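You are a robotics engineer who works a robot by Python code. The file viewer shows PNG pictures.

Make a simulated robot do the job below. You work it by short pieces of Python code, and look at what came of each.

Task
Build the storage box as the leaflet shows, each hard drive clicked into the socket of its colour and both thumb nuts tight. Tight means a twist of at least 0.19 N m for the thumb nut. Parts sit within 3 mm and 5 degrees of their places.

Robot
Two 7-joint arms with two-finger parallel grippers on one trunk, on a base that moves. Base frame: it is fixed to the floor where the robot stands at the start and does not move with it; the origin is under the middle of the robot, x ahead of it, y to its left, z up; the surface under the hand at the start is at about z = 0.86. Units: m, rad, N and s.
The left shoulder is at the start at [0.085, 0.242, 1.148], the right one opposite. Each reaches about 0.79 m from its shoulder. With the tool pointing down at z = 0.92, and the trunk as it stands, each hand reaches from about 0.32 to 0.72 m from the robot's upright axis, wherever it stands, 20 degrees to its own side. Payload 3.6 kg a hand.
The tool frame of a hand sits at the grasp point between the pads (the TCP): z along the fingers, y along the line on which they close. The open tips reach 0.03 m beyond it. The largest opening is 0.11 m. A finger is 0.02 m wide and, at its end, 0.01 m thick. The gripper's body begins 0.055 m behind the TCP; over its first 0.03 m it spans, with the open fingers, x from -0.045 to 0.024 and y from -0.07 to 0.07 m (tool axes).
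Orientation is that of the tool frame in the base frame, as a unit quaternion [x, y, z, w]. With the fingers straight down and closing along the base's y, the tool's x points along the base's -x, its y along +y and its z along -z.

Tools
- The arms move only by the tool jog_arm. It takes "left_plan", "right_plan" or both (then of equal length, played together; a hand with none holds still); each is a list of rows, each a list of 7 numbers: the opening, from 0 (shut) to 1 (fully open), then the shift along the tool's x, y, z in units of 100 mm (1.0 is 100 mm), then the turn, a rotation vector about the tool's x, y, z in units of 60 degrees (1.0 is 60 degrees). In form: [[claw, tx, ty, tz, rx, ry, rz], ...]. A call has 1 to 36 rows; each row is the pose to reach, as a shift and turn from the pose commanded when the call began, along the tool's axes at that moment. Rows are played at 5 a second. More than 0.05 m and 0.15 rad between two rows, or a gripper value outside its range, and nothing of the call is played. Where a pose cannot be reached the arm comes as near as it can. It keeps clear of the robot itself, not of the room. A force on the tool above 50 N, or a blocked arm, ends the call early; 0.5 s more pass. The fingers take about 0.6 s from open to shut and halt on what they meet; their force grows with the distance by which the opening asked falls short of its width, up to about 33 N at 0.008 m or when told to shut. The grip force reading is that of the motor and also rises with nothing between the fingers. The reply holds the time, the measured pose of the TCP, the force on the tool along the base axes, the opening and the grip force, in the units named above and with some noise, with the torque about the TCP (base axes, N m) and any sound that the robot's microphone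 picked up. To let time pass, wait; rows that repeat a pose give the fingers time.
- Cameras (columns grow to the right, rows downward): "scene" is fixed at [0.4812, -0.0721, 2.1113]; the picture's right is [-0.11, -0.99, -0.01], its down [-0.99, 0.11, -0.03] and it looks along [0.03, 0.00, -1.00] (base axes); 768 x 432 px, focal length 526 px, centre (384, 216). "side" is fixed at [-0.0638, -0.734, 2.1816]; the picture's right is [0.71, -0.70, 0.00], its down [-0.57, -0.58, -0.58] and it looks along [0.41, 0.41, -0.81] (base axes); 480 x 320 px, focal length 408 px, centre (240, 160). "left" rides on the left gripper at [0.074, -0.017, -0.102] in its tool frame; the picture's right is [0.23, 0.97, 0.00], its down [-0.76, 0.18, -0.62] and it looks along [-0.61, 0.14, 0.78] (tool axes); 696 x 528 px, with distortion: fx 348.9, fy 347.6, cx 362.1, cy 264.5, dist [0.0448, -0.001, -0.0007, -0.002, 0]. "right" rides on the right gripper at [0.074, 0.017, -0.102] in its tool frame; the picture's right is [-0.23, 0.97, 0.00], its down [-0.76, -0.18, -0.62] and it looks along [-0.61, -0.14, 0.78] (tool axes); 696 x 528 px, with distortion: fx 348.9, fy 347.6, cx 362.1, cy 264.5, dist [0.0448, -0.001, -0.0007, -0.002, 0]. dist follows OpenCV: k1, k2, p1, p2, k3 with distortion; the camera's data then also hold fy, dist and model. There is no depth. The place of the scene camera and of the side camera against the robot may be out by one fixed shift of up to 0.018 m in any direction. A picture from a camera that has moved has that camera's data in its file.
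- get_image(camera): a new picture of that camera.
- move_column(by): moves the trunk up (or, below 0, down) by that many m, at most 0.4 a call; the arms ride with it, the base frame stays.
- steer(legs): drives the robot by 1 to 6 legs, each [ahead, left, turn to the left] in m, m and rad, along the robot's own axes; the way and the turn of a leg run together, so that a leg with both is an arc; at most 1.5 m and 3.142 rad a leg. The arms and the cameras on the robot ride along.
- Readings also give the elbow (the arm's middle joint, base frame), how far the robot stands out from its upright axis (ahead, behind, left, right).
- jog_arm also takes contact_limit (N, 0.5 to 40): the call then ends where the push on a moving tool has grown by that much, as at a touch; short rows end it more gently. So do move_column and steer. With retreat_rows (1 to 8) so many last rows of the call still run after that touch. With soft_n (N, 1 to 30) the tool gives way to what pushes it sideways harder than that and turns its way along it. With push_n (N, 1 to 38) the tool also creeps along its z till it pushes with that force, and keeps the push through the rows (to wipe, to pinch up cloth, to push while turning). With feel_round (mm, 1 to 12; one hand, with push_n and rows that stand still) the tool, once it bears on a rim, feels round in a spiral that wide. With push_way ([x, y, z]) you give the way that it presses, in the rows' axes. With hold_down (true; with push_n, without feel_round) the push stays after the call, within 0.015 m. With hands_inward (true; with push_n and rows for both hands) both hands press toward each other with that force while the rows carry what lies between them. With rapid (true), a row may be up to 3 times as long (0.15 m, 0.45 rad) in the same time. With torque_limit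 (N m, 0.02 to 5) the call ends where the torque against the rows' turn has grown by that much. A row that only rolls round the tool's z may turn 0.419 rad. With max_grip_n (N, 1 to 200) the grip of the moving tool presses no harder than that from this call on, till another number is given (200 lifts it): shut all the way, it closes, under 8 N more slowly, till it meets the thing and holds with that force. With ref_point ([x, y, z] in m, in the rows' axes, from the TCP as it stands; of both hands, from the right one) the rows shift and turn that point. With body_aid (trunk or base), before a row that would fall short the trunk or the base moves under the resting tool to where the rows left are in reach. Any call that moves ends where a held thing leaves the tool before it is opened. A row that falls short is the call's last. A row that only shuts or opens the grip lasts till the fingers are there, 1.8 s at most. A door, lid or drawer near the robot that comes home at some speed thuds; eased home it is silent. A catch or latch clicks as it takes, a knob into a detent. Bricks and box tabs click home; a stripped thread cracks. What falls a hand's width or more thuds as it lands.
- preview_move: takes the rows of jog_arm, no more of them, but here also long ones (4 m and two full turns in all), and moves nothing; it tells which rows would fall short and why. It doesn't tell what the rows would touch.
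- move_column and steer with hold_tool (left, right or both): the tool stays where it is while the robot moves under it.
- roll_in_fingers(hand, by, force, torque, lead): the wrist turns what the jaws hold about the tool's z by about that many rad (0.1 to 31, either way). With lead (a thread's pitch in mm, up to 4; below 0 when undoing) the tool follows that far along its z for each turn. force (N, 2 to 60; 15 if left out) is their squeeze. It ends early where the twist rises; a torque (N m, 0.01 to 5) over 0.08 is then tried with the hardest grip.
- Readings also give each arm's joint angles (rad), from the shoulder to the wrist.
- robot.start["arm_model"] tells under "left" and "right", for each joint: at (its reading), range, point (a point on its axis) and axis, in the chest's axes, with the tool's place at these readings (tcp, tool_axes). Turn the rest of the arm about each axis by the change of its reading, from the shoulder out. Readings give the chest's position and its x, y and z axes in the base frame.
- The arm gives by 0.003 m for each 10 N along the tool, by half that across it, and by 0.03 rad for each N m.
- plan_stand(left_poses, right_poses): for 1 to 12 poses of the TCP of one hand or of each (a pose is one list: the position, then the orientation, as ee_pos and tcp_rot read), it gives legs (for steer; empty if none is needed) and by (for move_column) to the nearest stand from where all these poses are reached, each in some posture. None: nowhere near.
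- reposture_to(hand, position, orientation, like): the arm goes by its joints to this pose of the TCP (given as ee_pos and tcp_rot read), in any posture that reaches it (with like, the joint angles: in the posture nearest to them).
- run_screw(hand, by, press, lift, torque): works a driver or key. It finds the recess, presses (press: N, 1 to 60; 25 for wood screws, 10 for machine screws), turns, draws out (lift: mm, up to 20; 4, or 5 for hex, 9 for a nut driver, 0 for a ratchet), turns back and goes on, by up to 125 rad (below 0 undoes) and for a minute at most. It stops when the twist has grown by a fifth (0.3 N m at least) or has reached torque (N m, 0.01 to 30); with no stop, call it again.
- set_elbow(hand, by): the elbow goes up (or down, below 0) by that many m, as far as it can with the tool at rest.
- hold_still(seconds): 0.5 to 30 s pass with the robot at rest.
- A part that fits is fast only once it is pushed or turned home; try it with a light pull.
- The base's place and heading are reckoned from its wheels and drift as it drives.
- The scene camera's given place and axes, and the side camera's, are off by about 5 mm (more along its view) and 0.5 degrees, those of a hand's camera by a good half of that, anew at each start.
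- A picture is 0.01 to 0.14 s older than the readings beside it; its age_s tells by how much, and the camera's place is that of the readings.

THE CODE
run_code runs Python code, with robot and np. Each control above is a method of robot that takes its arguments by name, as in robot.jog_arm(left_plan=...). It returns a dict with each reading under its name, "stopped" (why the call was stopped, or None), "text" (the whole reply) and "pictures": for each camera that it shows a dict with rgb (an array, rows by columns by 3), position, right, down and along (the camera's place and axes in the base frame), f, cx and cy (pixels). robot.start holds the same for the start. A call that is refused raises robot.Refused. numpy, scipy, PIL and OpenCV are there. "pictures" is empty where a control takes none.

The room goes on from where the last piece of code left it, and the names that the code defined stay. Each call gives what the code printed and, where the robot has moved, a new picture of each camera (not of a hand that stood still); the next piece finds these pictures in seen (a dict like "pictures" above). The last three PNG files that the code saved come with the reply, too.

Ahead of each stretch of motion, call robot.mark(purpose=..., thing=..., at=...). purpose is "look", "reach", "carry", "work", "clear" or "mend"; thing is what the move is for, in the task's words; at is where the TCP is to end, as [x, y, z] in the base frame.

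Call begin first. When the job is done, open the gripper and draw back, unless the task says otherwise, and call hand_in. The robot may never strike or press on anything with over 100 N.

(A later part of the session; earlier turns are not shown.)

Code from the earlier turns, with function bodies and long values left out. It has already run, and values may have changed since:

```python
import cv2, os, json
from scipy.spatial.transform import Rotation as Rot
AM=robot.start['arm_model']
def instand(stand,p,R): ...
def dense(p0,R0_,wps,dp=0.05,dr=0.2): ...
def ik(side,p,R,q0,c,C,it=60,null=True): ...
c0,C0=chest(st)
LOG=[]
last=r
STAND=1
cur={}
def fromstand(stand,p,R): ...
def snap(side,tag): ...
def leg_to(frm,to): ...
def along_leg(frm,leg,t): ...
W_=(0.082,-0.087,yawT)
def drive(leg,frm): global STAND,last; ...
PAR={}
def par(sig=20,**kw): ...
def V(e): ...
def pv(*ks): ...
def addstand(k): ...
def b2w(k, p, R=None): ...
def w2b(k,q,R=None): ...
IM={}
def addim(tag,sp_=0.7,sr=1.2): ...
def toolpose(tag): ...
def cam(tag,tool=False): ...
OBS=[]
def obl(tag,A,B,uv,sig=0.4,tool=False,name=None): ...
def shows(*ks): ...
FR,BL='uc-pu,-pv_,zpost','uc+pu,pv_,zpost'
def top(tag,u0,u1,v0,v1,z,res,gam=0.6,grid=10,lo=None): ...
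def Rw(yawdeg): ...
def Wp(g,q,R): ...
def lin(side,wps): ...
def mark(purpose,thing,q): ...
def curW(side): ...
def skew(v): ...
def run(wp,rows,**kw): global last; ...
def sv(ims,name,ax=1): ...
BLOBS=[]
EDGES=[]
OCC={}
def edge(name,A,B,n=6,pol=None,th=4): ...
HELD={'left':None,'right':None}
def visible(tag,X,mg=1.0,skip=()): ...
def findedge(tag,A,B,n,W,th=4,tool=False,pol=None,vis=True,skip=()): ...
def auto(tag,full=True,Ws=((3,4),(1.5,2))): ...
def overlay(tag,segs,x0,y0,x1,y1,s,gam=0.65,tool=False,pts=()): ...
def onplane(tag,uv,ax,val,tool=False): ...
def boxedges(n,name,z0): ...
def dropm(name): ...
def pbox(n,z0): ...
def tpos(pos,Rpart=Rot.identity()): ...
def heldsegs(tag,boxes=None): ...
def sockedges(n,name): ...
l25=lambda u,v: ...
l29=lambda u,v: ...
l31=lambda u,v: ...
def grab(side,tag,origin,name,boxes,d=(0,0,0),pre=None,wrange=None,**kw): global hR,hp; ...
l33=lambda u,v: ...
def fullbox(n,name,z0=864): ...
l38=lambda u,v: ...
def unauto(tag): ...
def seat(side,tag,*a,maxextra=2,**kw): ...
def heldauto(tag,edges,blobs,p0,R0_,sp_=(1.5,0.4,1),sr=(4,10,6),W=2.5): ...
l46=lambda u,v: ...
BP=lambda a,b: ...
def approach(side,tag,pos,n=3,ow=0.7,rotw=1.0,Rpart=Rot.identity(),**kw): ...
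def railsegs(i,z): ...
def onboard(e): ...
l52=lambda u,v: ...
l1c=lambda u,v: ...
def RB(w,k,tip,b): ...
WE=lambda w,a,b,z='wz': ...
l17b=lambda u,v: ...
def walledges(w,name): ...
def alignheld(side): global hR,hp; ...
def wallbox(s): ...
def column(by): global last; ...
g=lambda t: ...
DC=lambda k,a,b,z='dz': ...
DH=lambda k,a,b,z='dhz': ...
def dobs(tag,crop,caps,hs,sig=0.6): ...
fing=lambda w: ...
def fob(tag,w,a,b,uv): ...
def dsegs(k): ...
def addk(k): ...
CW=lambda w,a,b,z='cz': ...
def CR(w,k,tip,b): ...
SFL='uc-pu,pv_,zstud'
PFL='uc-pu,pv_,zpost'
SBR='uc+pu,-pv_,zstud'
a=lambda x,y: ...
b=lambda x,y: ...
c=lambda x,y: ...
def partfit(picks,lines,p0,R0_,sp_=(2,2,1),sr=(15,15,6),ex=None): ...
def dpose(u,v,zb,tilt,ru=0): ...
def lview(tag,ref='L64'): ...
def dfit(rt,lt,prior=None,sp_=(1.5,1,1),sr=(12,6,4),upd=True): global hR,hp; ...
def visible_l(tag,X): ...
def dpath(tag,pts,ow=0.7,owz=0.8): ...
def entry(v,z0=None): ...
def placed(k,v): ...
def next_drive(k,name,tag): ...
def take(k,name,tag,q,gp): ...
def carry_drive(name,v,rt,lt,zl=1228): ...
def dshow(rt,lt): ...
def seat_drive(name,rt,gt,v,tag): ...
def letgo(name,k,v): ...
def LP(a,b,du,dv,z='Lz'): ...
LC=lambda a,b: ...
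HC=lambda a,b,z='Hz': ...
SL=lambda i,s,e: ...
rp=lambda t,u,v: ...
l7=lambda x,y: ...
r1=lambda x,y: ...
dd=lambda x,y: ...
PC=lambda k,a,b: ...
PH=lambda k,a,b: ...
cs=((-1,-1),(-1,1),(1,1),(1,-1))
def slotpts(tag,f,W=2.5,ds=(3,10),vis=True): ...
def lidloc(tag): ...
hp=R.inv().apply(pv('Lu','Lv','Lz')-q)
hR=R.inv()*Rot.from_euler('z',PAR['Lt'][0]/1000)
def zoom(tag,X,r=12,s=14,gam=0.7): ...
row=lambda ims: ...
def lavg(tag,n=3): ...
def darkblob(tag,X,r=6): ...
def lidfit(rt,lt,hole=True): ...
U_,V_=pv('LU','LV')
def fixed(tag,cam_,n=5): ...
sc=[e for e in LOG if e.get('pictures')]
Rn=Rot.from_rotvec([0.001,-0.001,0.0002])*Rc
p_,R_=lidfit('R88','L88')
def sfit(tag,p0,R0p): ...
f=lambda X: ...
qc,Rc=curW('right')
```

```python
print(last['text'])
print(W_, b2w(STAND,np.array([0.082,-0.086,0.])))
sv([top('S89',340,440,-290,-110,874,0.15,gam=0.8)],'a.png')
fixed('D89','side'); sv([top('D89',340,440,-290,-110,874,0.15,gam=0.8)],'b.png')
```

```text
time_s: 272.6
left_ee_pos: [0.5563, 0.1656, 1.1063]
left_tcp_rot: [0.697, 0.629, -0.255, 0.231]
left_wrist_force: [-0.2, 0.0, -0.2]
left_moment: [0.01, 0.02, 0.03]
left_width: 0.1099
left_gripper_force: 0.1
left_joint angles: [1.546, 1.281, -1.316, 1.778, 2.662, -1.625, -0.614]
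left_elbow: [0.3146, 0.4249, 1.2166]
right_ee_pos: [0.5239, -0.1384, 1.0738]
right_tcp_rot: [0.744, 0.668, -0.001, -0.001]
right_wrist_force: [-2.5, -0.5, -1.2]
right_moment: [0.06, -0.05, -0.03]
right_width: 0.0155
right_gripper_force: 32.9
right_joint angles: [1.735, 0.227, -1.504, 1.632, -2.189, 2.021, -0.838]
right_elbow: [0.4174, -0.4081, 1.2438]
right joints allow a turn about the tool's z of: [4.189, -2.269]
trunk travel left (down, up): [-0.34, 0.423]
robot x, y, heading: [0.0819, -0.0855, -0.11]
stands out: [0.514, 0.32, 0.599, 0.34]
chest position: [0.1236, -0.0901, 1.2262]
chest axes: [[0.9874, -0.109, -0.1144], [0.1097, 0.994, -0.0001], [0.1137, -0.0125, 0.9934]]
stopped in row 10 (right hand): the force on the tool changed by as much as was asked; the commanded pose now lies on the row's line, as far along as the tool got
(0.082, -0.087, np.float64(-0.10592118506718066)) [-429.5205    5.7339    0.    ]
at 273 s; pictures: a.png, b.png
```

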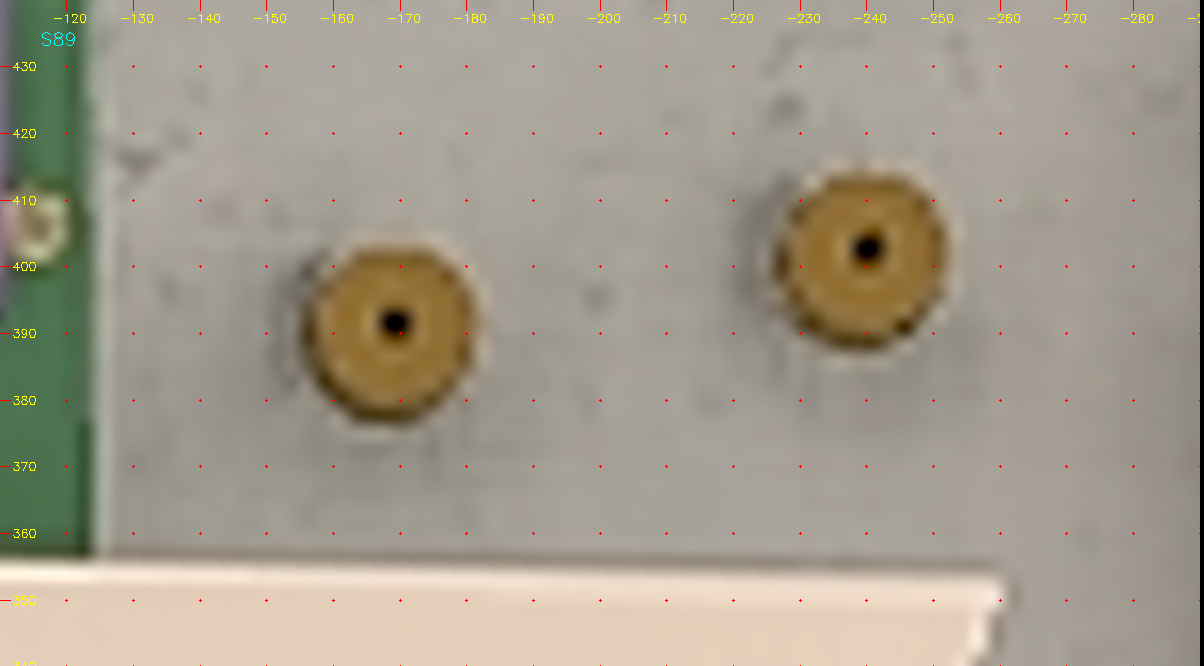

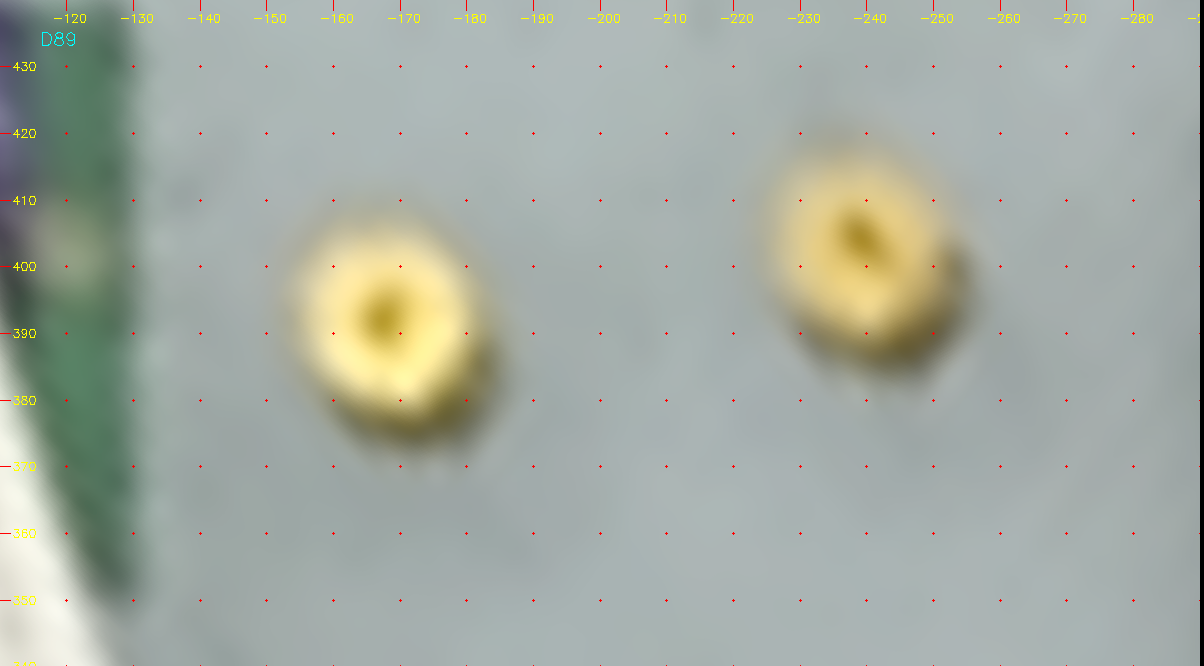

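```python
N1=np.array([391.3,-169,891.]); N2=np.array([402.5,-240,891.]); SF=np.array([-44.9,162,1080.]); SB=np.array([75,-162,1080.])
def ps(qs,yaws,side='right'):
    P=[]
    for q,y in zip(qs,yaws):
        p,R=w2b(STAND,q,Rw(y)); P.append([*map(float,p),*map(float,R.as_quat())])
    r=robot.plan_stand(**{side+'_poses':P}); return r['text']
for y in(-90,-180,-135):
    print(y,'N2',ps([N2],[y])); print(y,'both',ps([N1,N2],[y,y])); print(y,'all',ps([N1,N2,SF,SB],[y]*4))
print(c0,C0)
print([(np.round(e['chest position'],3).tolist(),np.round(e['chest axes'][0],3).tolist(),e['robot x, y, heading'],e['stands out']) for e in (robot.start,LOG[1],LOG[10],LOG[-1])])
print(np.round(AM['right']['point'],3),np.round(AM['right']['tcp'],3),AM['right']['range'])
```

```text
-90 N2 legs: [[0.15, -0.075, 0.0], [0.0, 0.0, 1.047]]
by: 0.0
-90 both legs: [[0.15, -0.075, 0.0], [0.0, 0.0, 1.047]]
by: 0.0
-90 all legs: [[0.075, -0.225, 0.0], [0.0, 0.0, 1.047]]
by: -0.1
-180 N2 legs: [[0.15, -0.075, 0.0], [0.0, 0.0, 1.047]]
by: 0.0
-180 both legs: [[0.15, -0.075, 0.0], [0.0, 0.0, 1.047]]
by: 0.0
-180 all legs: [[0.075, -0.225, 0.0], [0.0, 0.0, 1.047]]
by: -0.1
-135 N2 legs: [[0.15, -0.075, 0.0], [0.0, 0.0, 1.047]]
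by: 0.0
-135 both legs: [[0.15, -0.075, 0.0], [0.0, 0.0, 1.047]]
by: 0.0
-135 all legs: [[0.075, -0.225, 0.0], [0.0, 0.0, 1.047]]
by: -0.1
[0.0665 0.     1.1517] [[ 0.9833  0.      0.1818]
 [ 0.      1.      0.0001]
 [-0.1818 -0.0001  0.9833]]
[([0.066, 0.0, 1.152], [0.983, 0.0, -0.182], [-0.0009, 0.0038, -0.002], [0.469, 0.27, 0.547, 0.361]), ([0.232, -0.028, 1.157], [0.891, -0.418, -0.177], [0.1708, -0.0009, -0.441], [0.674, 0.304, 0.498, 0.608]), ([0.144, -0.092, 1.157], [0.978, -0.108, -0.176], [0.0819, -0.0855, -0.11], [0.5, 0.32, 0.307, 0.608]), ([0.124, -0.09, 1.226], [0.987, -0.109, -0.114], [0.0819, -0.0855, -0.11], [0.514, 0.32, 0.599, 0.34])]
[[ 0.019 -0.174  0.   ]
 [ 0.019 -0.242  0.   ]
 [ 0.077 -0.268  0.069]
 [ 0.219 -0.302  0.234]
 [ 0.256 -0.219  0.267]
 [ 0.297 -0.029  0.29 ]
 [ 0.307 -0.029  0.236]] [ 0.331 -0.029  0.103] [[-1.15192, 2.96706], [-0.40143, 2.56563], [-2.56563, 2.56563], [0.03491, 2.51327], [-2.86234, 2.86234], [-2.86234, 2.86234], [-3.00197, 3.00197]]
at 273 s; pictures: scene, side
```

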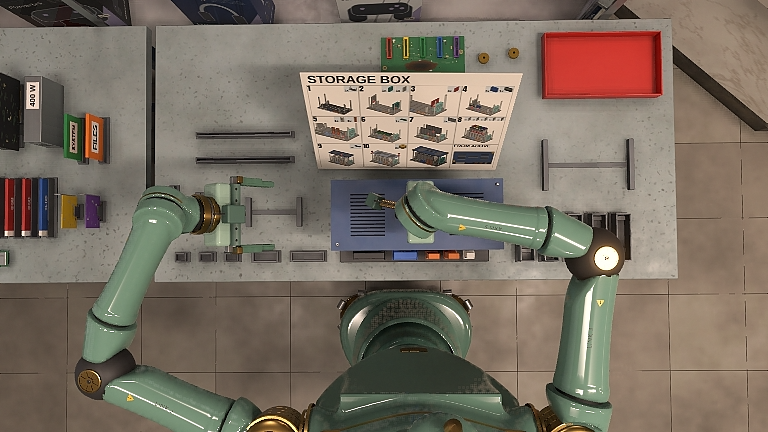

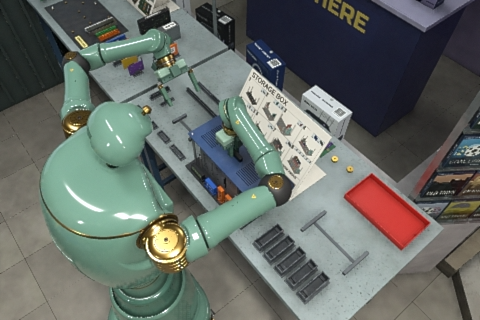

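```python
sv([cv2.resize((255*(IM['D89']['rgb'][130:320,100:400]/255.)**0.6).astype(np.uint8),None,fx=4.5,fy=4.5,interpolation=cv2.INTER_CUBIC)],'a.png')
sv([top('S89',-900,100,-800,700,0,1.2,gam=0.7,grid=100)],'b.png')
sv([top('D89',-900,300,-900,700,0,1.25,gam=0.6,grid=100)],'c.png')
print(cam('D')['position'],cam('S')['position'])
for uv in[(675,19),(678,277),(156,281)]: print(onplane('S',uv,2,860).round(0))
```

```text
[-497.621  -664.7747 2182.563 ] [ -19.985    49.2479 2110.0983]
[ 482. -628.  860.]
[-131. -620.  860.]
[-133.  615.  860.]
at 273 s; pictures: a.png, b.png, c.png
```

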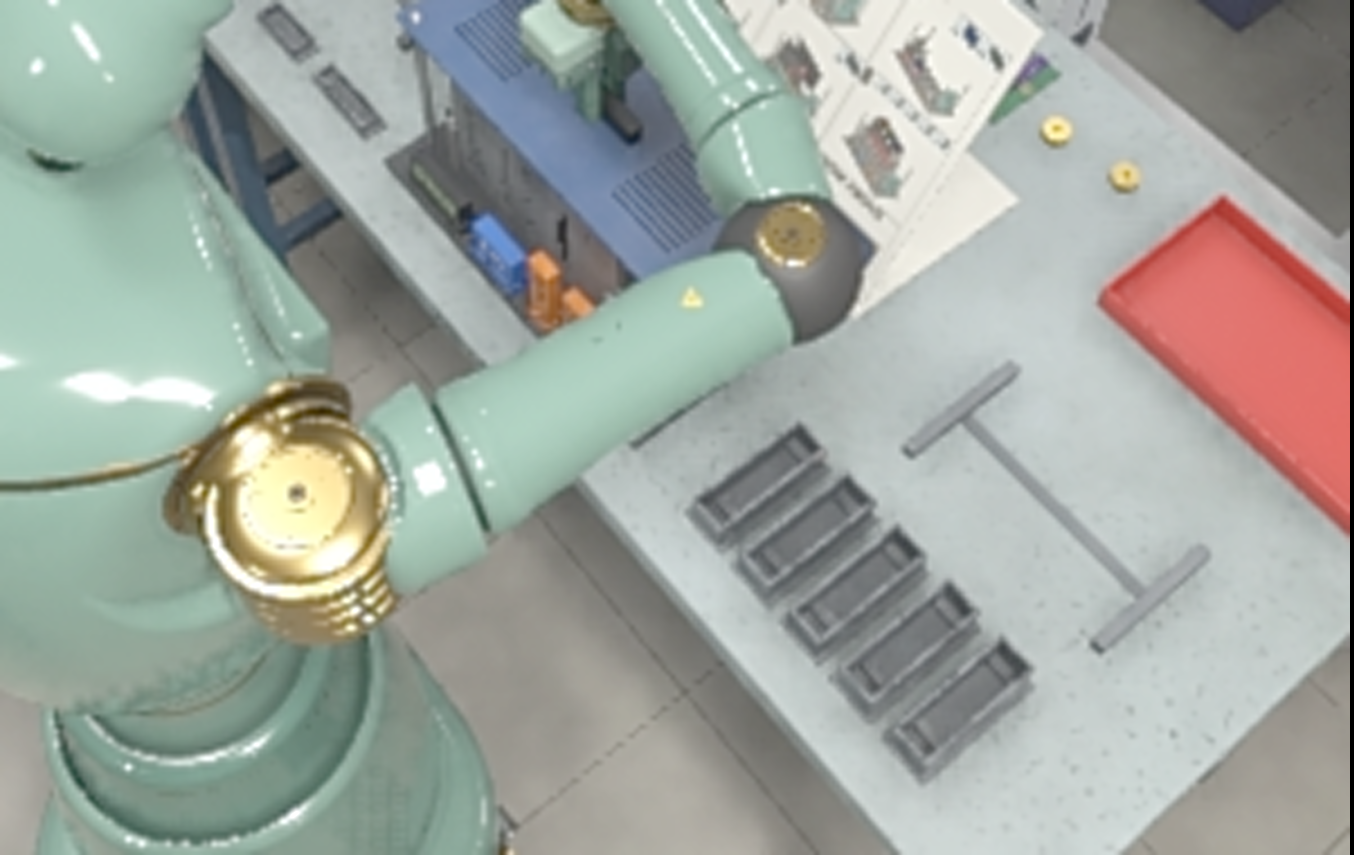

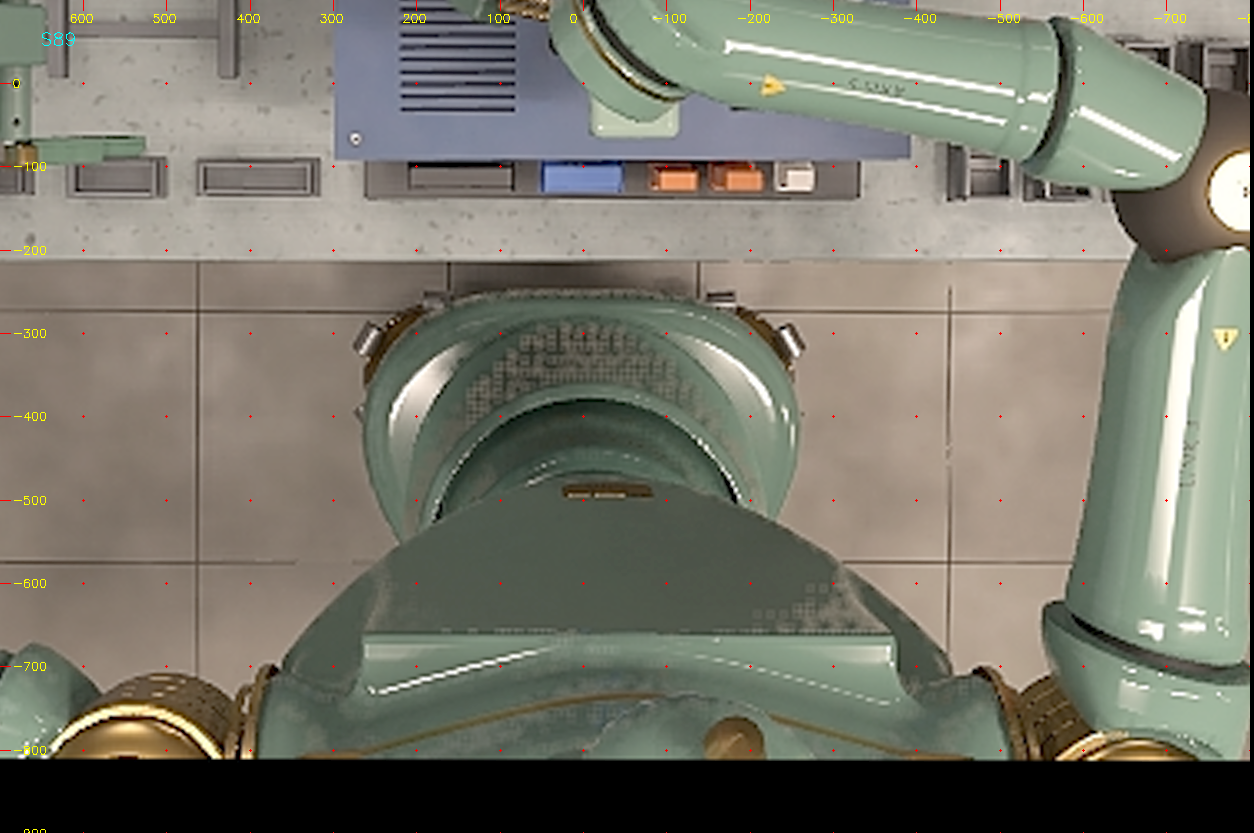

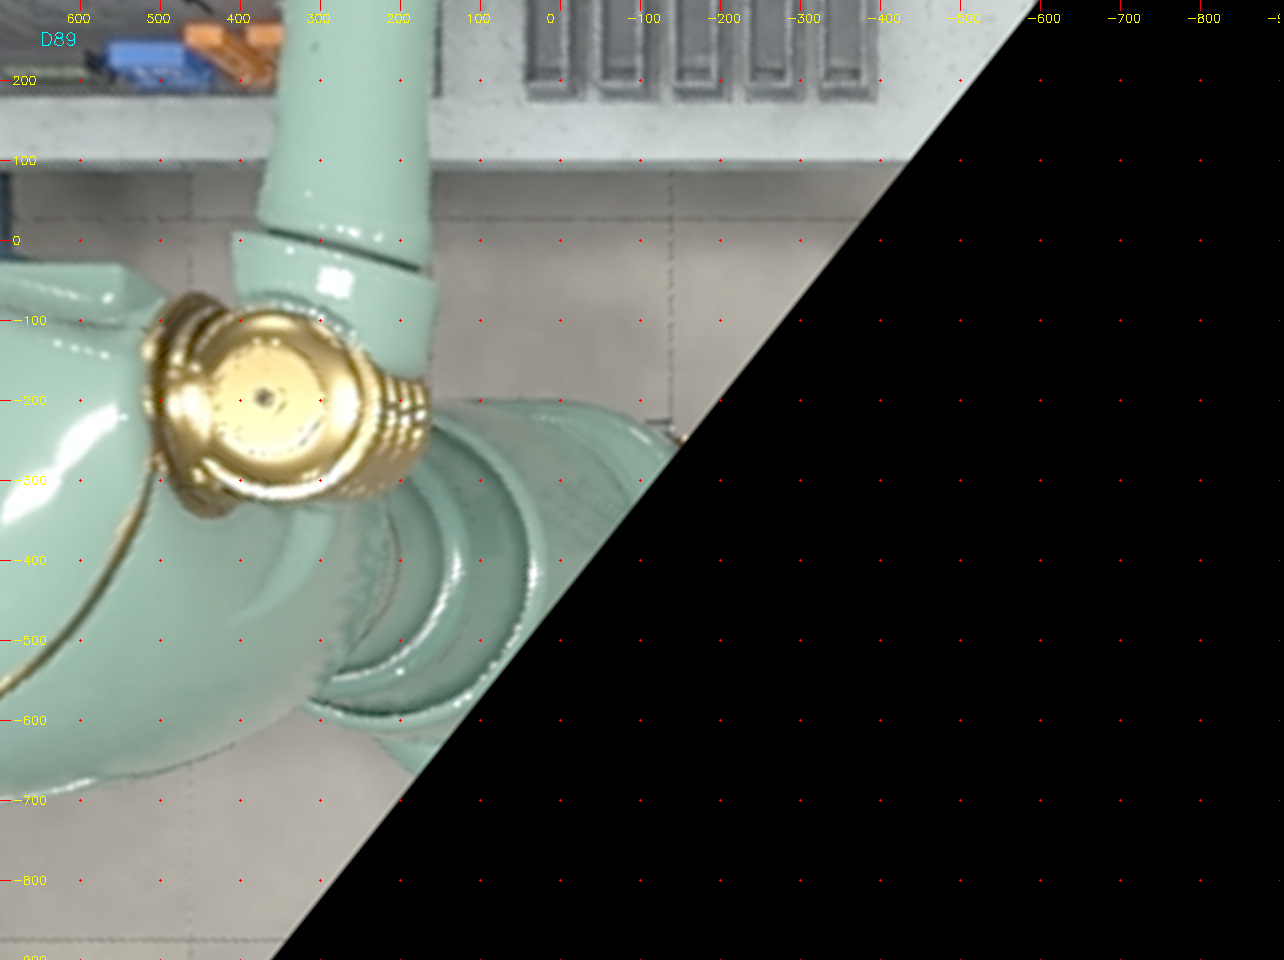

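```python
c_=[]
oc=dict(OCC); OCC.clear()
for t in IM:
    if IM[t]['side'] is None or t[0] in 'SD' or f'im{t}_0' not in PAR: continue
    for nm,X in(('FL',V(SFL)-[0,0,5]),('BR',V(SBR)-[0,0,5])):
        try:
            if visible(t,X):
                d=X-cam(t)['position']; c_.append((round(np.linalg.norm(d)**2/np.linalg.norm(d[:2])),t,nm,X))
        except Exception as e: pass
OCC.update(oc); c_.sort(key=lambda x:x[0]); print([x[:3] for x in c_[:12]])
ims=[zoom(t,X,14,12,gam=0.9) for _,t,nm,X in c_[:8]]
sv([row(ims[:4]),row(ims[4:8])],'a.png',ax=0)
def segd(a,b,c,d):
    P=a+np.linspace(0,1,40)[:,None]*(b-a); Q=c+np.linspace(0,1,60)[:,None]*(d-c); return np.linalg.norm(P[:,None]-Q[None],axis=2).min()
LFT=(np.array([276,-196,1129.]),np.array([278,227,1129.])); LFS=(np.array([276,-196,1129.]),np.array([130,-196,860.]))
def armgeo(ax,th,cz,tcp,sw):
    fw=66-0.32*(cz-1152)+19; Rz=Rot.from_euler('z',th,degrees=True); S=np.array([*ax,cz-3])+Rz.apply([fw,-242,0]); Wr=tcp+[0,0,190]; d=np.linalg.norm(Wr-S)
    if d>600: return d,None,None
    e=(Wr-S)/d; a=(313.6**2-289.4**2+d*d)/(2*d); h=np.sqrt(313.6**2-a*a); o=np.cross(e,[0,0,1]); o/=np.linalg.norm(o); up=np.cross(o,e)
    E=S+a*e+h*(np.cos(np.radians(sw))*o+np.sin(np.radians(sw))*up)
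    return d,min(segd(E,Wr,*LFT),segd(E,Wr,*LFS)),E
for cz in(1226,1152):
  for th in(35,45,55,65):
    for ax in[(-330,-260),(-330,-320),(-310,-320),(-310,-380)]:
        o=[armgeo(ax,th,cz,N1,s) for s in(-30,0,30,60)]
        print(cz,th,ax,'d N1,N2,FL,BR',[round(armgeo(ax,th,cz,X,0)[0]) for X in(N1,N2,SF+[0,0,15],SB)],'clear',[None if x[1] is None else round(x[1]) for x in o])
```

```text
[(130, 'L16', 'FL'), (297, 'L65', 'FL'), (297, 'L66', 'FL'), (297, 'L70', 'FL'), (297, 'L71', 'FL'), (297, 'L74', 'FL'), (297, 'L75', 'FL'), (297, 'L79', 'FL'), (297, 'L82', 'FL'), (297, 'L83', 'FL'), (297, 'L88', 'FL'), (298, 'L62', 'FL')]
 (549, 75, 12) [175. 172.]
 (247, 180, 12) [176. 177.]
 (247, 180, 12) [173. 177.]
 (247, 180, 12) [176. 176.]
 (248, 180, 12) [168. 179.]
 (247, 180, 12) [175. 176.]
 (248, 180, 12) [168. 177.]
 (248, 180, 12) [178. 176.]
1226 35 (-330, -260) d N1,N2,FL,BR [607, 591, 596, 342] clear [None, None, None, None]
1226 35 (-330, -320) d N1,N2,FL,BR [634, 612, 655, 390] clear [None, None, None, None]
1226 35 (-310, -320) d N1,N2,FL,BR [617, 594, 652, 379] clear [None, None, None, None]
1226 35 (-310, -380) d N1,N2,FL,BR [650, 621, 712, 431] clear [None, None, None, None]
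1226 45 (-330, -260) d N1,N2,FL,BR [570, 557, 558, 299] clear [65, 64, 57, 47]
1226 45 (-330, -320) d N1,N2,FL,BR [596, 576, 617, 347] clear [55, 55, 50, 42]
1226 45 (-310, -320) d N1,N2,FL,BR [579, 558, 615, 336] clear [71, 71, 64, 53]
1226 45 (-310, -380) d N1,N2,FL,BR [610, 583, 675, 388] clear [None, None, None, None]
1226 55 (-330, -260) d N1,N2,FL,BR [539, 530, 517, 258] clear [74, 73, 66, 57]
1226 55 (-330, -320) d N1,N2,FL,BR [562, 546, 576, 304] clear [74, 73, 66, 55]
1226 55 (-310, -320) d N1,N2,FL,BR [545, 527, 575, 293] clear [83, 82, 76, 64]
1226 55 (-310, -380) d N1,N2,FL,BR [573, 549, 634, 345] clear [79, 78, 72, 60]
1226 65 (-330, -260) d N1,N2,FL,BR [516, 512, 474, 221] clear [75, 75, 69, 62]
1226 65 (-330, -320) d N1,N2,FL,BR [535, 523, 534, 264] clear [79, 79, 72, 62]
1226 65 (-310, -320) d N1,N2,FL,BR [517, 505, 533, 252] clear [87, 86, 80, 70]
1226 65 (-310, -380) d N1,N2,FL,BR [543, 523, 592, 303] clear [88, 87, 80, 68]
1152 35 (-330, -260) d N1,N2,FL,BR [571, 555, 592, 338] clear [72, 71, 61, 45]
1152 35 (-330, -320) d N1,N2,FL,BR [598, 576, 650, 384] clear [58, 58, 54, 47]
1152 35 (-310, -320) d N1,N2,FL,BR [581, 558, 648, 375] clear [77, 76, 67, 54]
1152 35 (-310, -380) d N1,N2,FL,BR [614, 585, 707, 425] clear [None, None, None, None]
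1152 45 (-330, -260) d N1,N2,FL,BR [534, 523, 553, 298] clear [85, 82, 70, 54]
1152 45 (-330, -320) d N1,N2,FL,BR [560, 541, 611, 342] clear [83, 81, 71, 55]
1152 45 (-310, -320) d N1,N2,FL,BR [542, 522, 609, 333] clear [92, 90, 79, 62]
1152 45 (-310, -380) d N1,N2,FL,BR [574, 547, 668, 383] clear [87, 85, 76, 62]
1152 55 (-330, -260) d N1,N2,FL,BR [505, 498, 511, 260] clear [89, 85, 73, 58]
1152 55 (-330, -320) d N1,N2,FL,BR [527, 512, 569, 302] clear [91, 88, 77, 60]
1152 55 (-310, -320) d N1,N2,FL,BR [509, 494, 568, 292] clear [98, 95, 83, 67]
1152 55 (-310, -380) d N1,N2,FL,BR [538, 515, 626, 341] clear [97, 94, 84, 68]
1152 65 (-330, -260) d N1,N2,FL,BR [485, 484, 468, 229] clear [87, 84, 71, 59]
1152 65 (-330, -320) d N1,N2,FL,BR [503, 493, 526, 266] clear [92, 89, 77, 62]
1152 65 (-310, -320) d N1,N2,FL,BR [484, 474, 525, 255] clear [99, 95, 84, 69]
1152 65 (-310, -380) d N1,N2,FL,BR [509, 491, 583, 301] clear [101, 97, 87, 70]
at 273 s; pictures: a.png
```

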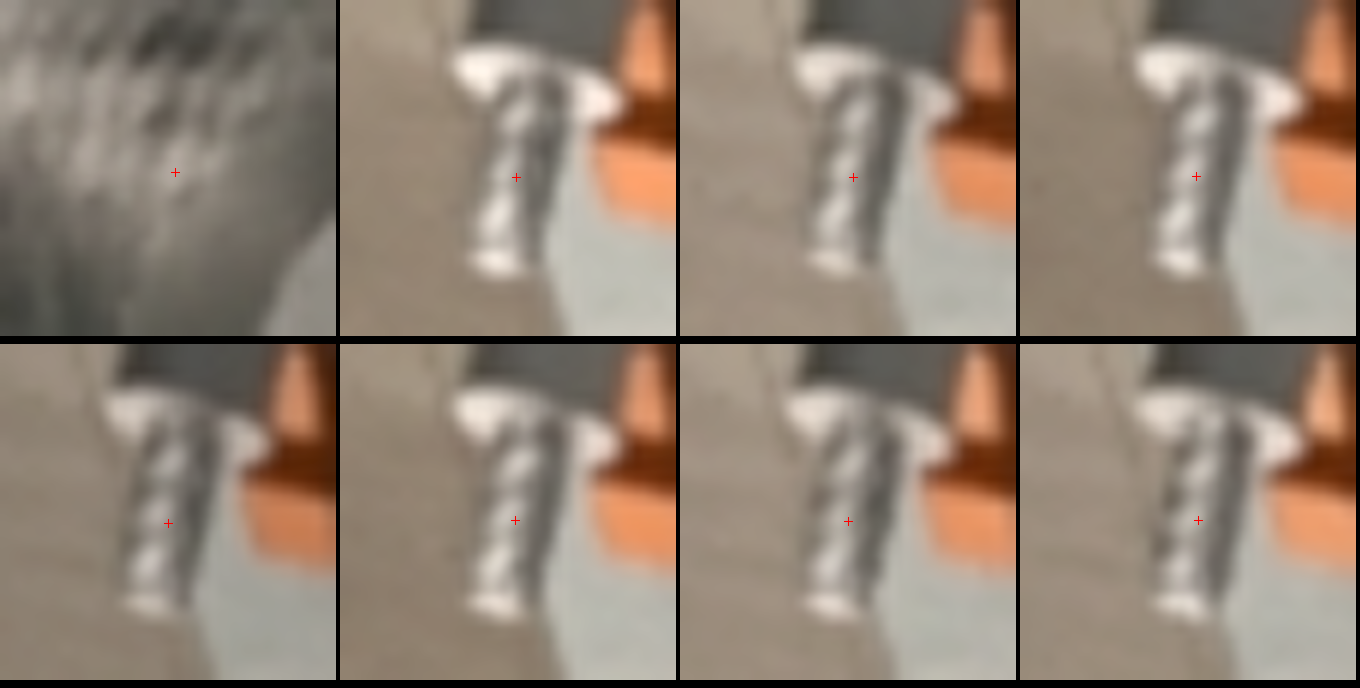

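```python
Wn=(0.0819,-0.0855,-0.11); pa=w2b(STAND,[-315,-320,0]); Nn=(float(pa[0]),float(pa[1]),-0.11+np.radians(60)); leg=leg_to(Wn,Nn); print(Nn,leg)
ch=np.array(last['chest position']); CA=np.array(last['chest axes']).T
cl,_=instand(Wn,ch,Rot.identity()); Cl=Rot.from_euler('z',-Wn[2]).as_matrix()@CA
def follow2(stand,wps,q,p0,R0_):
    for qq,y in wps:
        p,R=instand(stand,*w2b(STAND,qq,Rw(y))); worst=1e9
        for g,pp,RR in dense(p0,R0_,[(1,p,R)]):
            q,e,el=ik('right',pp,RR,q,cl,Cl,it=14); E=b2w(STAND,fromstand(stand,el,RR)[0]); Wr=b2w(STAND,fromstand(stand,pp,RR)[0])+[0,0,190]
            worst=min(worst,segd(E,Wr,*LFT),segd(E,Wr,*LFS))
        print(np.round(qq),y,np.round(q,2),round(e,4),'elbow',E.round(0),'clear',round(worst)); p0,R0_=p,R
    return q
p0,R0_=instand(Wn,*w2b(STAND,[16,0,1115],Rw(-90))); q,e,el=ik('right',p0,R0_,last['right_joint angles'],cl,Cl); print(q.round(2),e)
for t in np.linspace(0,1,6):
    st=along_leg(Wn,leg,t); pl,Rl=instand(Wn,cur['left']['p'],cur['left']['R'])
    print('axis',b2w(STAND,np.array([st[0],st[1],0])).round(0),'right',b2w(STAND,fromstand(st,p0,R0_)[0]).round(0),'left',b2w(STAND,fromstand(st,pl,Rl)[0]).round(0))
follow2(Nn,[([110,-250,1110],-60),([260,-340,1050],-85),(N2+[0,-15,70],-90),(N2,-90),(N2+[0,-15,70],-90),([250,-330,1080],-90),([110,-220,1110],-90),(SB,-90),([230,-320,1080],-90),([370,-260,990],-90),(N1+[0,0,50],-90),(N1,-90),([380,-250,990],-90),([230,-320,1080],-90),([60,-200,1120],-90),(SF+[0,0,20],-90),(SF,-90)],q,p0,R0_)
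```

```text
(0.16119727981667104, -0.4220733396128129, np.float64(0.9371975511965976)) [-0.06561771530882385, -0.35611393233897076, 1.0471975511965976]
[ 1.98  0.22 -1.68  1.61 -1.86  1.84 -0.79] 3.1881133487941004e-16
axis [-430.    6.    0.] right [  16.    0. 1115.] left [  15.  305. 1107.]
axis [-436.  -66.    0.] right [   2.   21. 1115.] left [ -63.  319. 1107.]
axis [-426. -138.    0.] right [ -17.   38. 1115.] left [-142.  316. 1107.]
axis [-402. -206.    0.] right [ -38.   51. 1115.] left [-219.  297. 1107.]
axis [-365. -267.    0.] right [ -62.   60. 1115.] left [-290.  263. 1107.]
axis [-315. -320.    0.] right [ -87.   63. 1115.] left [-352.  214. 1107.]
[ 110 -250 1110] -60 [ 2.19  1.54 -1.73  2.51 -2.06  2.19 -0.83] 0.0 elbow [ 212. -514. 1238.] clear 209
[ 260 -340 1050] -85 [ 1.8   1.91 -1.6   2.14 -2.24  2.04 -1.06] 0.0 elbow [ 150. -607. 1215.] clear 183
[ 402. -255.  961.] -90 [ 1.6   1.42 -1.71  1.37 -2.02  1.61 -1.05] 0.0 elbow [ 226. -476. 1214.] clear 129
[ 402. -240.  891.] -90 [ 1.42  1.3  -1.71  1.25 -1.9   1.39 -0.98] 0.0 elbow [ 231. -446. 1191.] clear 128
[ 402. -255.  961.] -90 [ 1.56  1.42 -1.66  1.37 -2.03  1.62 -1.06] 0.0 elbow [ 226. -476. 1212.] clear 131
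[ 250 -330 1080] -90 [ 1.56  1.89 -1.32  2.17 -2.15  2.05 -0.92] 0.0 elbow [ 154. -602. 1240.] clear 130
[ 110 -220 1110] -90 [ 1.6   1.41 -1.16  2.44 -2.13  2.25 -0.28] 0.0 elbow [ 226. -476. 1230.] clear 193
[  75. -162. 1080.] -90 [ 1.62  1.16 -1.31  2.39 -2.18  2.14 -0.03] 0.0 elbow [ 238. -396. 1222.] clear 186
[ 230 -320 1080] -90 [ 1.55  1.87 -1.3   2.23 -2.13  2.04 -0.84] 0.0 elbow [ 157. -599. 1241.] clear 185
[ 370 -260  990] -90 [ 1.39  1.51 -1.39  1.57 -2.13  1.75 -1.  ] 0.0 elbow [ 216. -503. 1215.] clear 123
[ 391. -169.  941.] -90 [ 1.4   1.18 -1.46  1.23 -2.12  1.66 -0.98] 0.0 elbow [ 235. -407. 1186.] clear 84
[ 391. -169.  891.] -90 [ 1.3   1.13 -1.48  1.15 -2.06  1.51 -0.95] 0.0 elbow [ 233. -396. 1167.] clear 81
[ 380 -250  990] -90 [ 1.48  1.46 -1.49  1.51 -2.12  1.75 -1.02] 0.0 elbow [ 221. -490. 1214.] clear 93
[ 230 -320 1080] -90 [ 1.5   1.88 -1.26  2.23 -2.11  2.01 -0.83] 0.0 elbow [ 156. -599. 1246.] clear 122
[  60 -200 1120] -90 [ 1.65  1.21 -1.14  2.49 -2.09  2.29 -0.05] 0.0 elbow [ 237. -415. 1231.] clear 196
[ -45.  162. 1100.] -90 [ 1.89  0.   -1.71  0.99 -1.94  1.91 -0.16] 0.0 elbow [  55. -110. 1284.] clear 163
[ -45.  162. 1080.] -90 [ 1.86  0.01 -1.73  1.01 -1.93  1.86 -0.13] 0.0 elbow [  57. -109. 1274.] clear 263
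at 273 s; pictures: none, as the robot has not moved
```

```python
qc,Rc=curW('right'); q2=qc+[0,0,40]; mark('clear','lid',q2)
r=run(*lin('right',[Wp(0.26,qc,Rc),Wp(0.3,qc+[0,0,9],Rc),Wp(0.36,qc+[0,0,28],Rc),Wp(0.4,q2,Rc)]))
HELD['right']=None; snap('right','R90'); addim('R90'); IM['R90']['held']=None; lview('L90'); IM['L90']['held']=None; lavg('L90'); fixed('S90','scene')
hp0,hR0=hp,hR; q,R=toolpose('R90'); hp=R.inv().apply(np.array([15.3,0,1041.7])-q); hR=R.inv()
p_,R_=lidfit('R90','L90',hole=False); ps_,Rs_=sfit('S90',np.array([15.3,0,1041.7]),Rot.identity())
sv([overlay('L90',[],225,160,455,300,6,pts=[SFL,SBR,PFL,BL])[::-1,::-1]],'b.png')
```

```text
right t=274.4 stop=None at [  14.9   -0.  1115. ] err [-0.9 -0.2  0.1] rot [ 0.8  2.5 -2. ] F [-0.3 -0.3 -0.8] M [-0.    0.01 -0.01] w 44.2 gf 0.0
   q [ 1.82  0.22 -1.48  1.61 -2.13  2.08 -0.87]
left drift [-0.14 -0.13 -0.19 -0.11 -0.2  -0.04] 3 [-0.2 -0.6 -0.1  0.2  0.4  0.3]
slots 48 [ 0.   0.1 -0.1 -0.   0.1  0.1  0.2  0.1  0.   0.   0.1  0.1  0.1  0.1  0.1  0.1  0.   0.   0.1 -0.  -0.  -0.   0.1 -0.1 -0.1 -0.1 -0.   0.   0.   0.1 -0.
  0.1 -0.  -0.1  0.   0.1 -0.1 -0.  -0.  -0.  -0.1 -0.  -0.  -0.  -0.1 -0.   0.   0.1] 
edges [-0.1  0.4  0.2 -0.1 -0.1 -0.1  0.7  0.1 -0.  -0.1  0.1  0.  -0.  -0.2 -0.1 -0.  -0.1 -0.1 -0.1 -0.1 -0.  -0.1 -0.2 -0.2 -0.2 -0.1 -0.1 -0.1 -0.   0.   0.
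 -0.  -0.  -0.   0.  -0.1 -0.2 -0.3] hole []
prior [  15.3    0.  1041.7] [0. 0. 0.] fit [  15.85    1.27 1042.48] [-0.4 -0.2 -0.9]
FL hole-stud [ 0.98  1.25 -7.55] BR [ 0.45  1.3  -7.38]
scene fit 72 [  15.62    0.35 1041.98] [-0.  -0.   0.1]
at 274 s; pictures: scene, right, side, b.png
```

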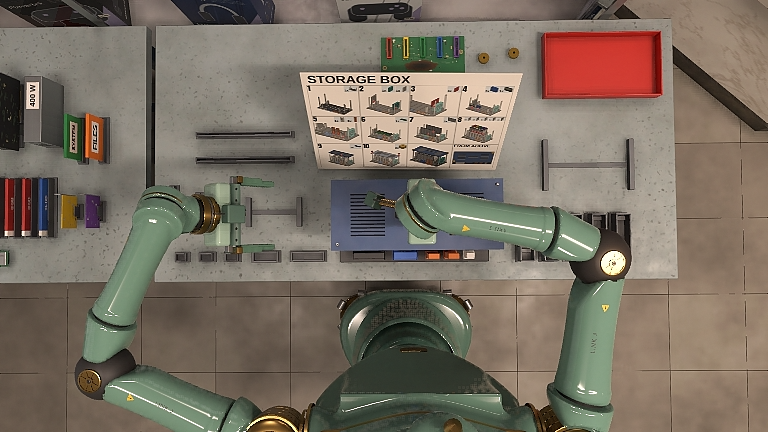

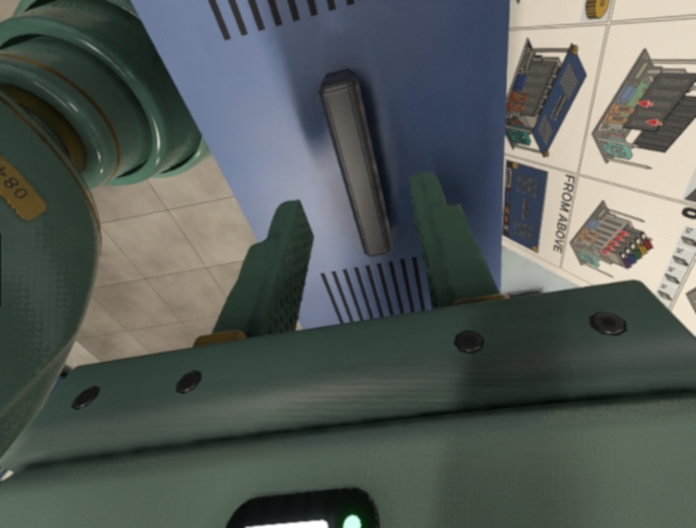

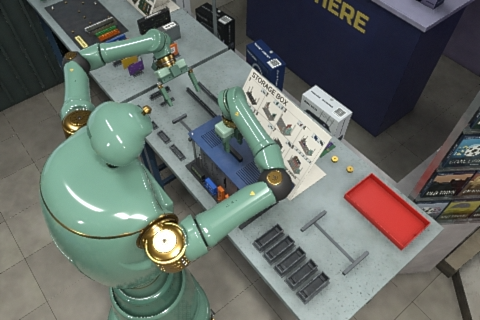

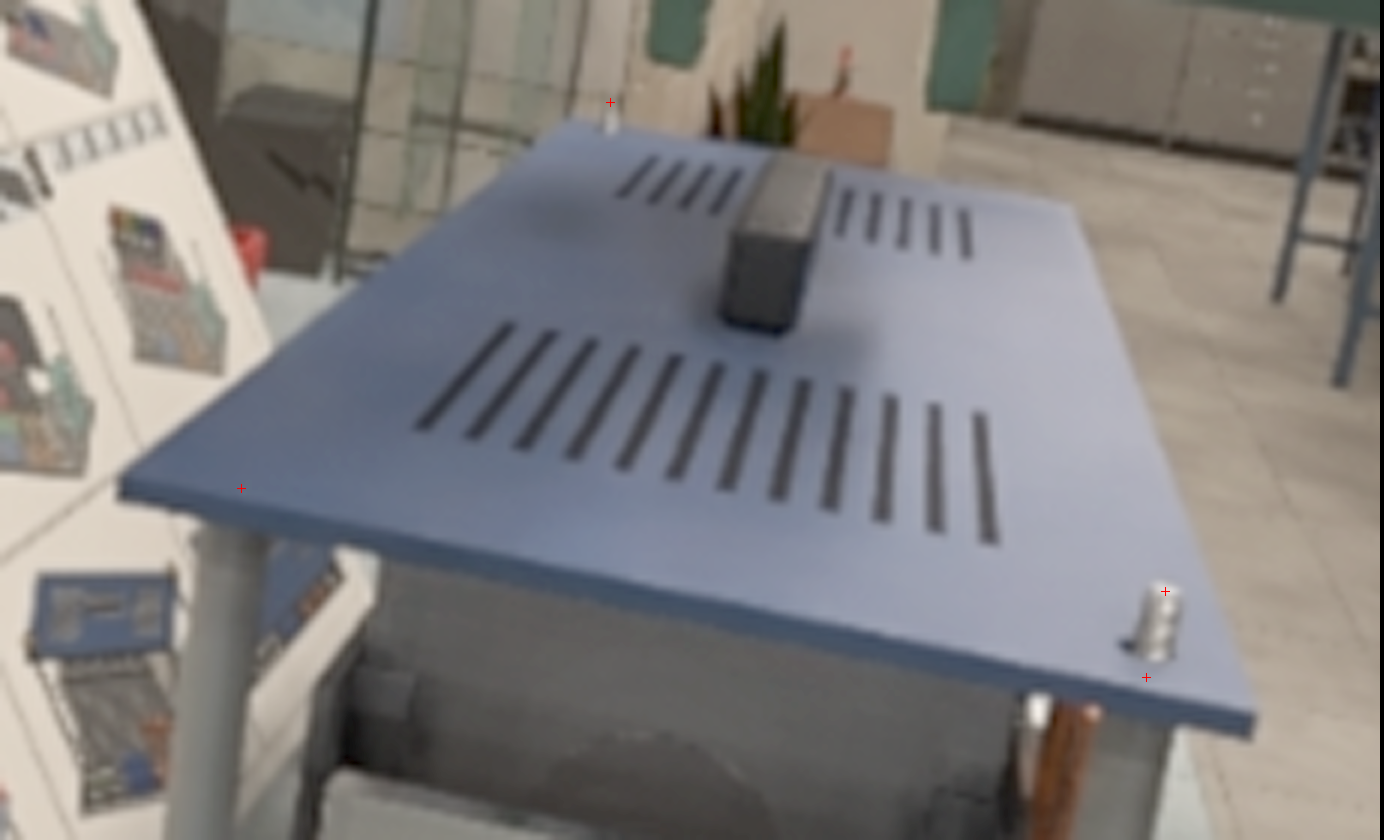

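```python
par(0.6,Mu=15.7,Mv=0.5,Mz=1042.1); par(1.5,Mt=-0.3)
def MP(a,b,du,dv,z='Mz'): return f'Mu+{a}+{-dv/1000}*Mt,Mv+{b}+{du/1000}*Mt,{z}'
MC=lambda a,b:MP(f'{a}*LU',f'{b}*LV',a*72,b*175)
MS=lambda i,s,e:MP(f'Su+{i-5.5}*Sp',f'{s}*Sv{e}',(i-5.5)*7.5,s*(65,135)[e])
EDGES[:]=[]; BLOBS[:]=[]; OCC.clear(); OCC['lidh']=(np.array([16,-0.5,1051.5]),np.array([8,45,9.5]))
for i in range(4): edge('lid2',MC(*cs[i]),MC(*cs[(i+1)%4]),36 if i%2==0 else 16)
msegs=[(MP(f'{a}*LU',f'{v0}',a*72,v0),MP(f'{a}*LU',f'{v0+35}',a*72,v0+35)) for a in(-1,1) for v0 in range(-175,175,35)]+[(MC(-1,b),MC(1,b)) for b in(-1,1)]+[(MS(i,s,0),MS(i,s,1)) for i in range(12) for s in(-1,1)]
def lidloc2(tag,full=False,ends=True,Ws=((3,4),(1.5,2))):
    IM[tag].setdefault('held',HELD[IM[tag]['side']])
    auto(tag,False,Ws)
    for it in range(2):
        OBS[:]=[o for o in OBS if not(o['tag']==tag and o.get('auto')=='s')]
        o_=pv('Mu','Mv','Mz'); Rz=Rot.from_euler('z',PAR['Mt'][0]/1000); su,sp=pv('Su','Sp'); hd=IM[tag]['held']
        for A,B,uv in slotpts(tag,lambda X:o_+Rz.apply(X),ds=(5,25,45,65)):
            s=int(np.sign(A[1]))
            if A[0]==B[0]: i=int(round((A[0]-su)/sp+5.5)); obl(tag,MS(i,s,0),MS(i,s,1),uv,0.8)
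            elif ends: obl(tag,MS(-1,s,0),MS(12,s,0),uv,0.7)
            else: continue
            OBS[-1]['auto']='s'
        q,R=auto(tag,full and it==1,((1.5,2),))
    return q,R
lidloc2('R90',True); shows('Mu','Mv','Mz','Mt')
pa=w2b(STAND,[-315,-320,0]); o=last['robot x, y, heading']; Nn=(float(pa[0]),float(pa[1]),o[2]+np.radians(60)); leg=leg_to(o,Nn); print(leg)
mark('reach','thumb nut',[402.5,-240,894]); addstand(3)
for n in'xyt': PAR['st3'+n][0]=PAR['st3'+n][1]=PAR['st2'+n][0]
r=drive(leg,o); print(r['text'][-600:]); print(STAND,curW('right')[0],curW('left')[0])
snap('right','R91'); addim('R91'); IM['R91']['held']=None; snap('left','L91'); addim('L91'); IM['L91']['held']=None
sv([overlay('R91',msegs,0,0,696,360,2,pts=[SFL,SBR])],'a.png'); sv([overlay('L91',msegs,150,60,600,330,3,pts=[SFL,SBR])[::-1,::-1]],'b.png')
```

```text
R90: 0 blobs 21 edge pts, rms 0.73 out 2; tool [  15.06   -0.04 1113.38] +- [0.14 0.7  0.17] xyz-rot [ -2.89   0.62 -90.11] d [ 0.2  0.  -1.7 -0.  -0.1 -1.3]
R90: 0 blobs 21 edge pts, rms 0.54 out 2; tool [  15.07   -0.14 1113.43] +- [0.13 0.15 0.15] xyz-rot [ -2.84   0.54 -90.1 ] d [ 0.2 -0.1 -1.6 -0.1 -0.2 -1. ]
R90: 0 blobs 21 edge pts, rms 0.52 out 2; tool [  15.01   -0.06 1114.34] +- [0.13 0.15 0.15] xyz-rot [ -2.94   0.81 -90.07] d [ 0.1 -0.  -0.7  0.2 -0.1 -0.6]
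Mu=15.63(0.46), Mv=0.52(0.47), Mz=1042.61(0.50), Mt=0.61(1.19)
[-0.06562997928670414, -0.3561103125198825, 1.0471975511965976]
t 277.6 stopped: None
  left T [-340.9  210.7 1106.9] F [-0.4, -0.5, -0.7] M [0.0, 0.04, 0.03] w 0.1099 gf 0.1 q [ 1.55  1.28 -1.32  1.78  2.66 -1.62 -0.61]
  right T [ -76.7   55.5 1114.7] F [-0.5, 1.1, -0.7] M [-0.02, 0.02, -0.02] w 0.0442 gf 0.1 q [ 1.82  0.22 -1.48  1.61 -2.14  2.08 -0.87]
[0.1625, -0.4307, 0.934] [0.1885, -0.3931, 1.2267]
0.1604, 0.0301, 1.2153]
right_ee_pos: [0.4321, -0.073, 1.1147]
right_tcp_rot: [0.312, 0.95, -0.002, 0.0]
right_wrist_force: [-0.5, 1.1, -0.7]
right_moment: [-0.02, 0.02, -0.02]
right_width: 0.0442
right_gripper_force: 0.1
right_joint angles: [1.819, 0.223, -1.484, 1.611, -2.136, 2.075, -0.874]
right_elbow: [0.608, -0.3002, 1.2696]
trunk travel left (down, up): [-0.34, 0.423]
robot x, y, heading: [0.1625, -0.4307, 0.934]
stands out: [0.514, 0.319, 0.599, 0.339]
chest position: [0.1885, -0.3931, 1.2267]
chest axes: [[0.5914, 0.7982, -0.1149], [-0.8035, 0.5953, -0.0006], [0.0679, 0.0927, 0.9934]]
3 [ -81.9672   55.4834 1114.8421] [-347.6947  209.8347 1106.8065]
at 278 s; pictures: scene, right, left, side, a.png, b.png
```

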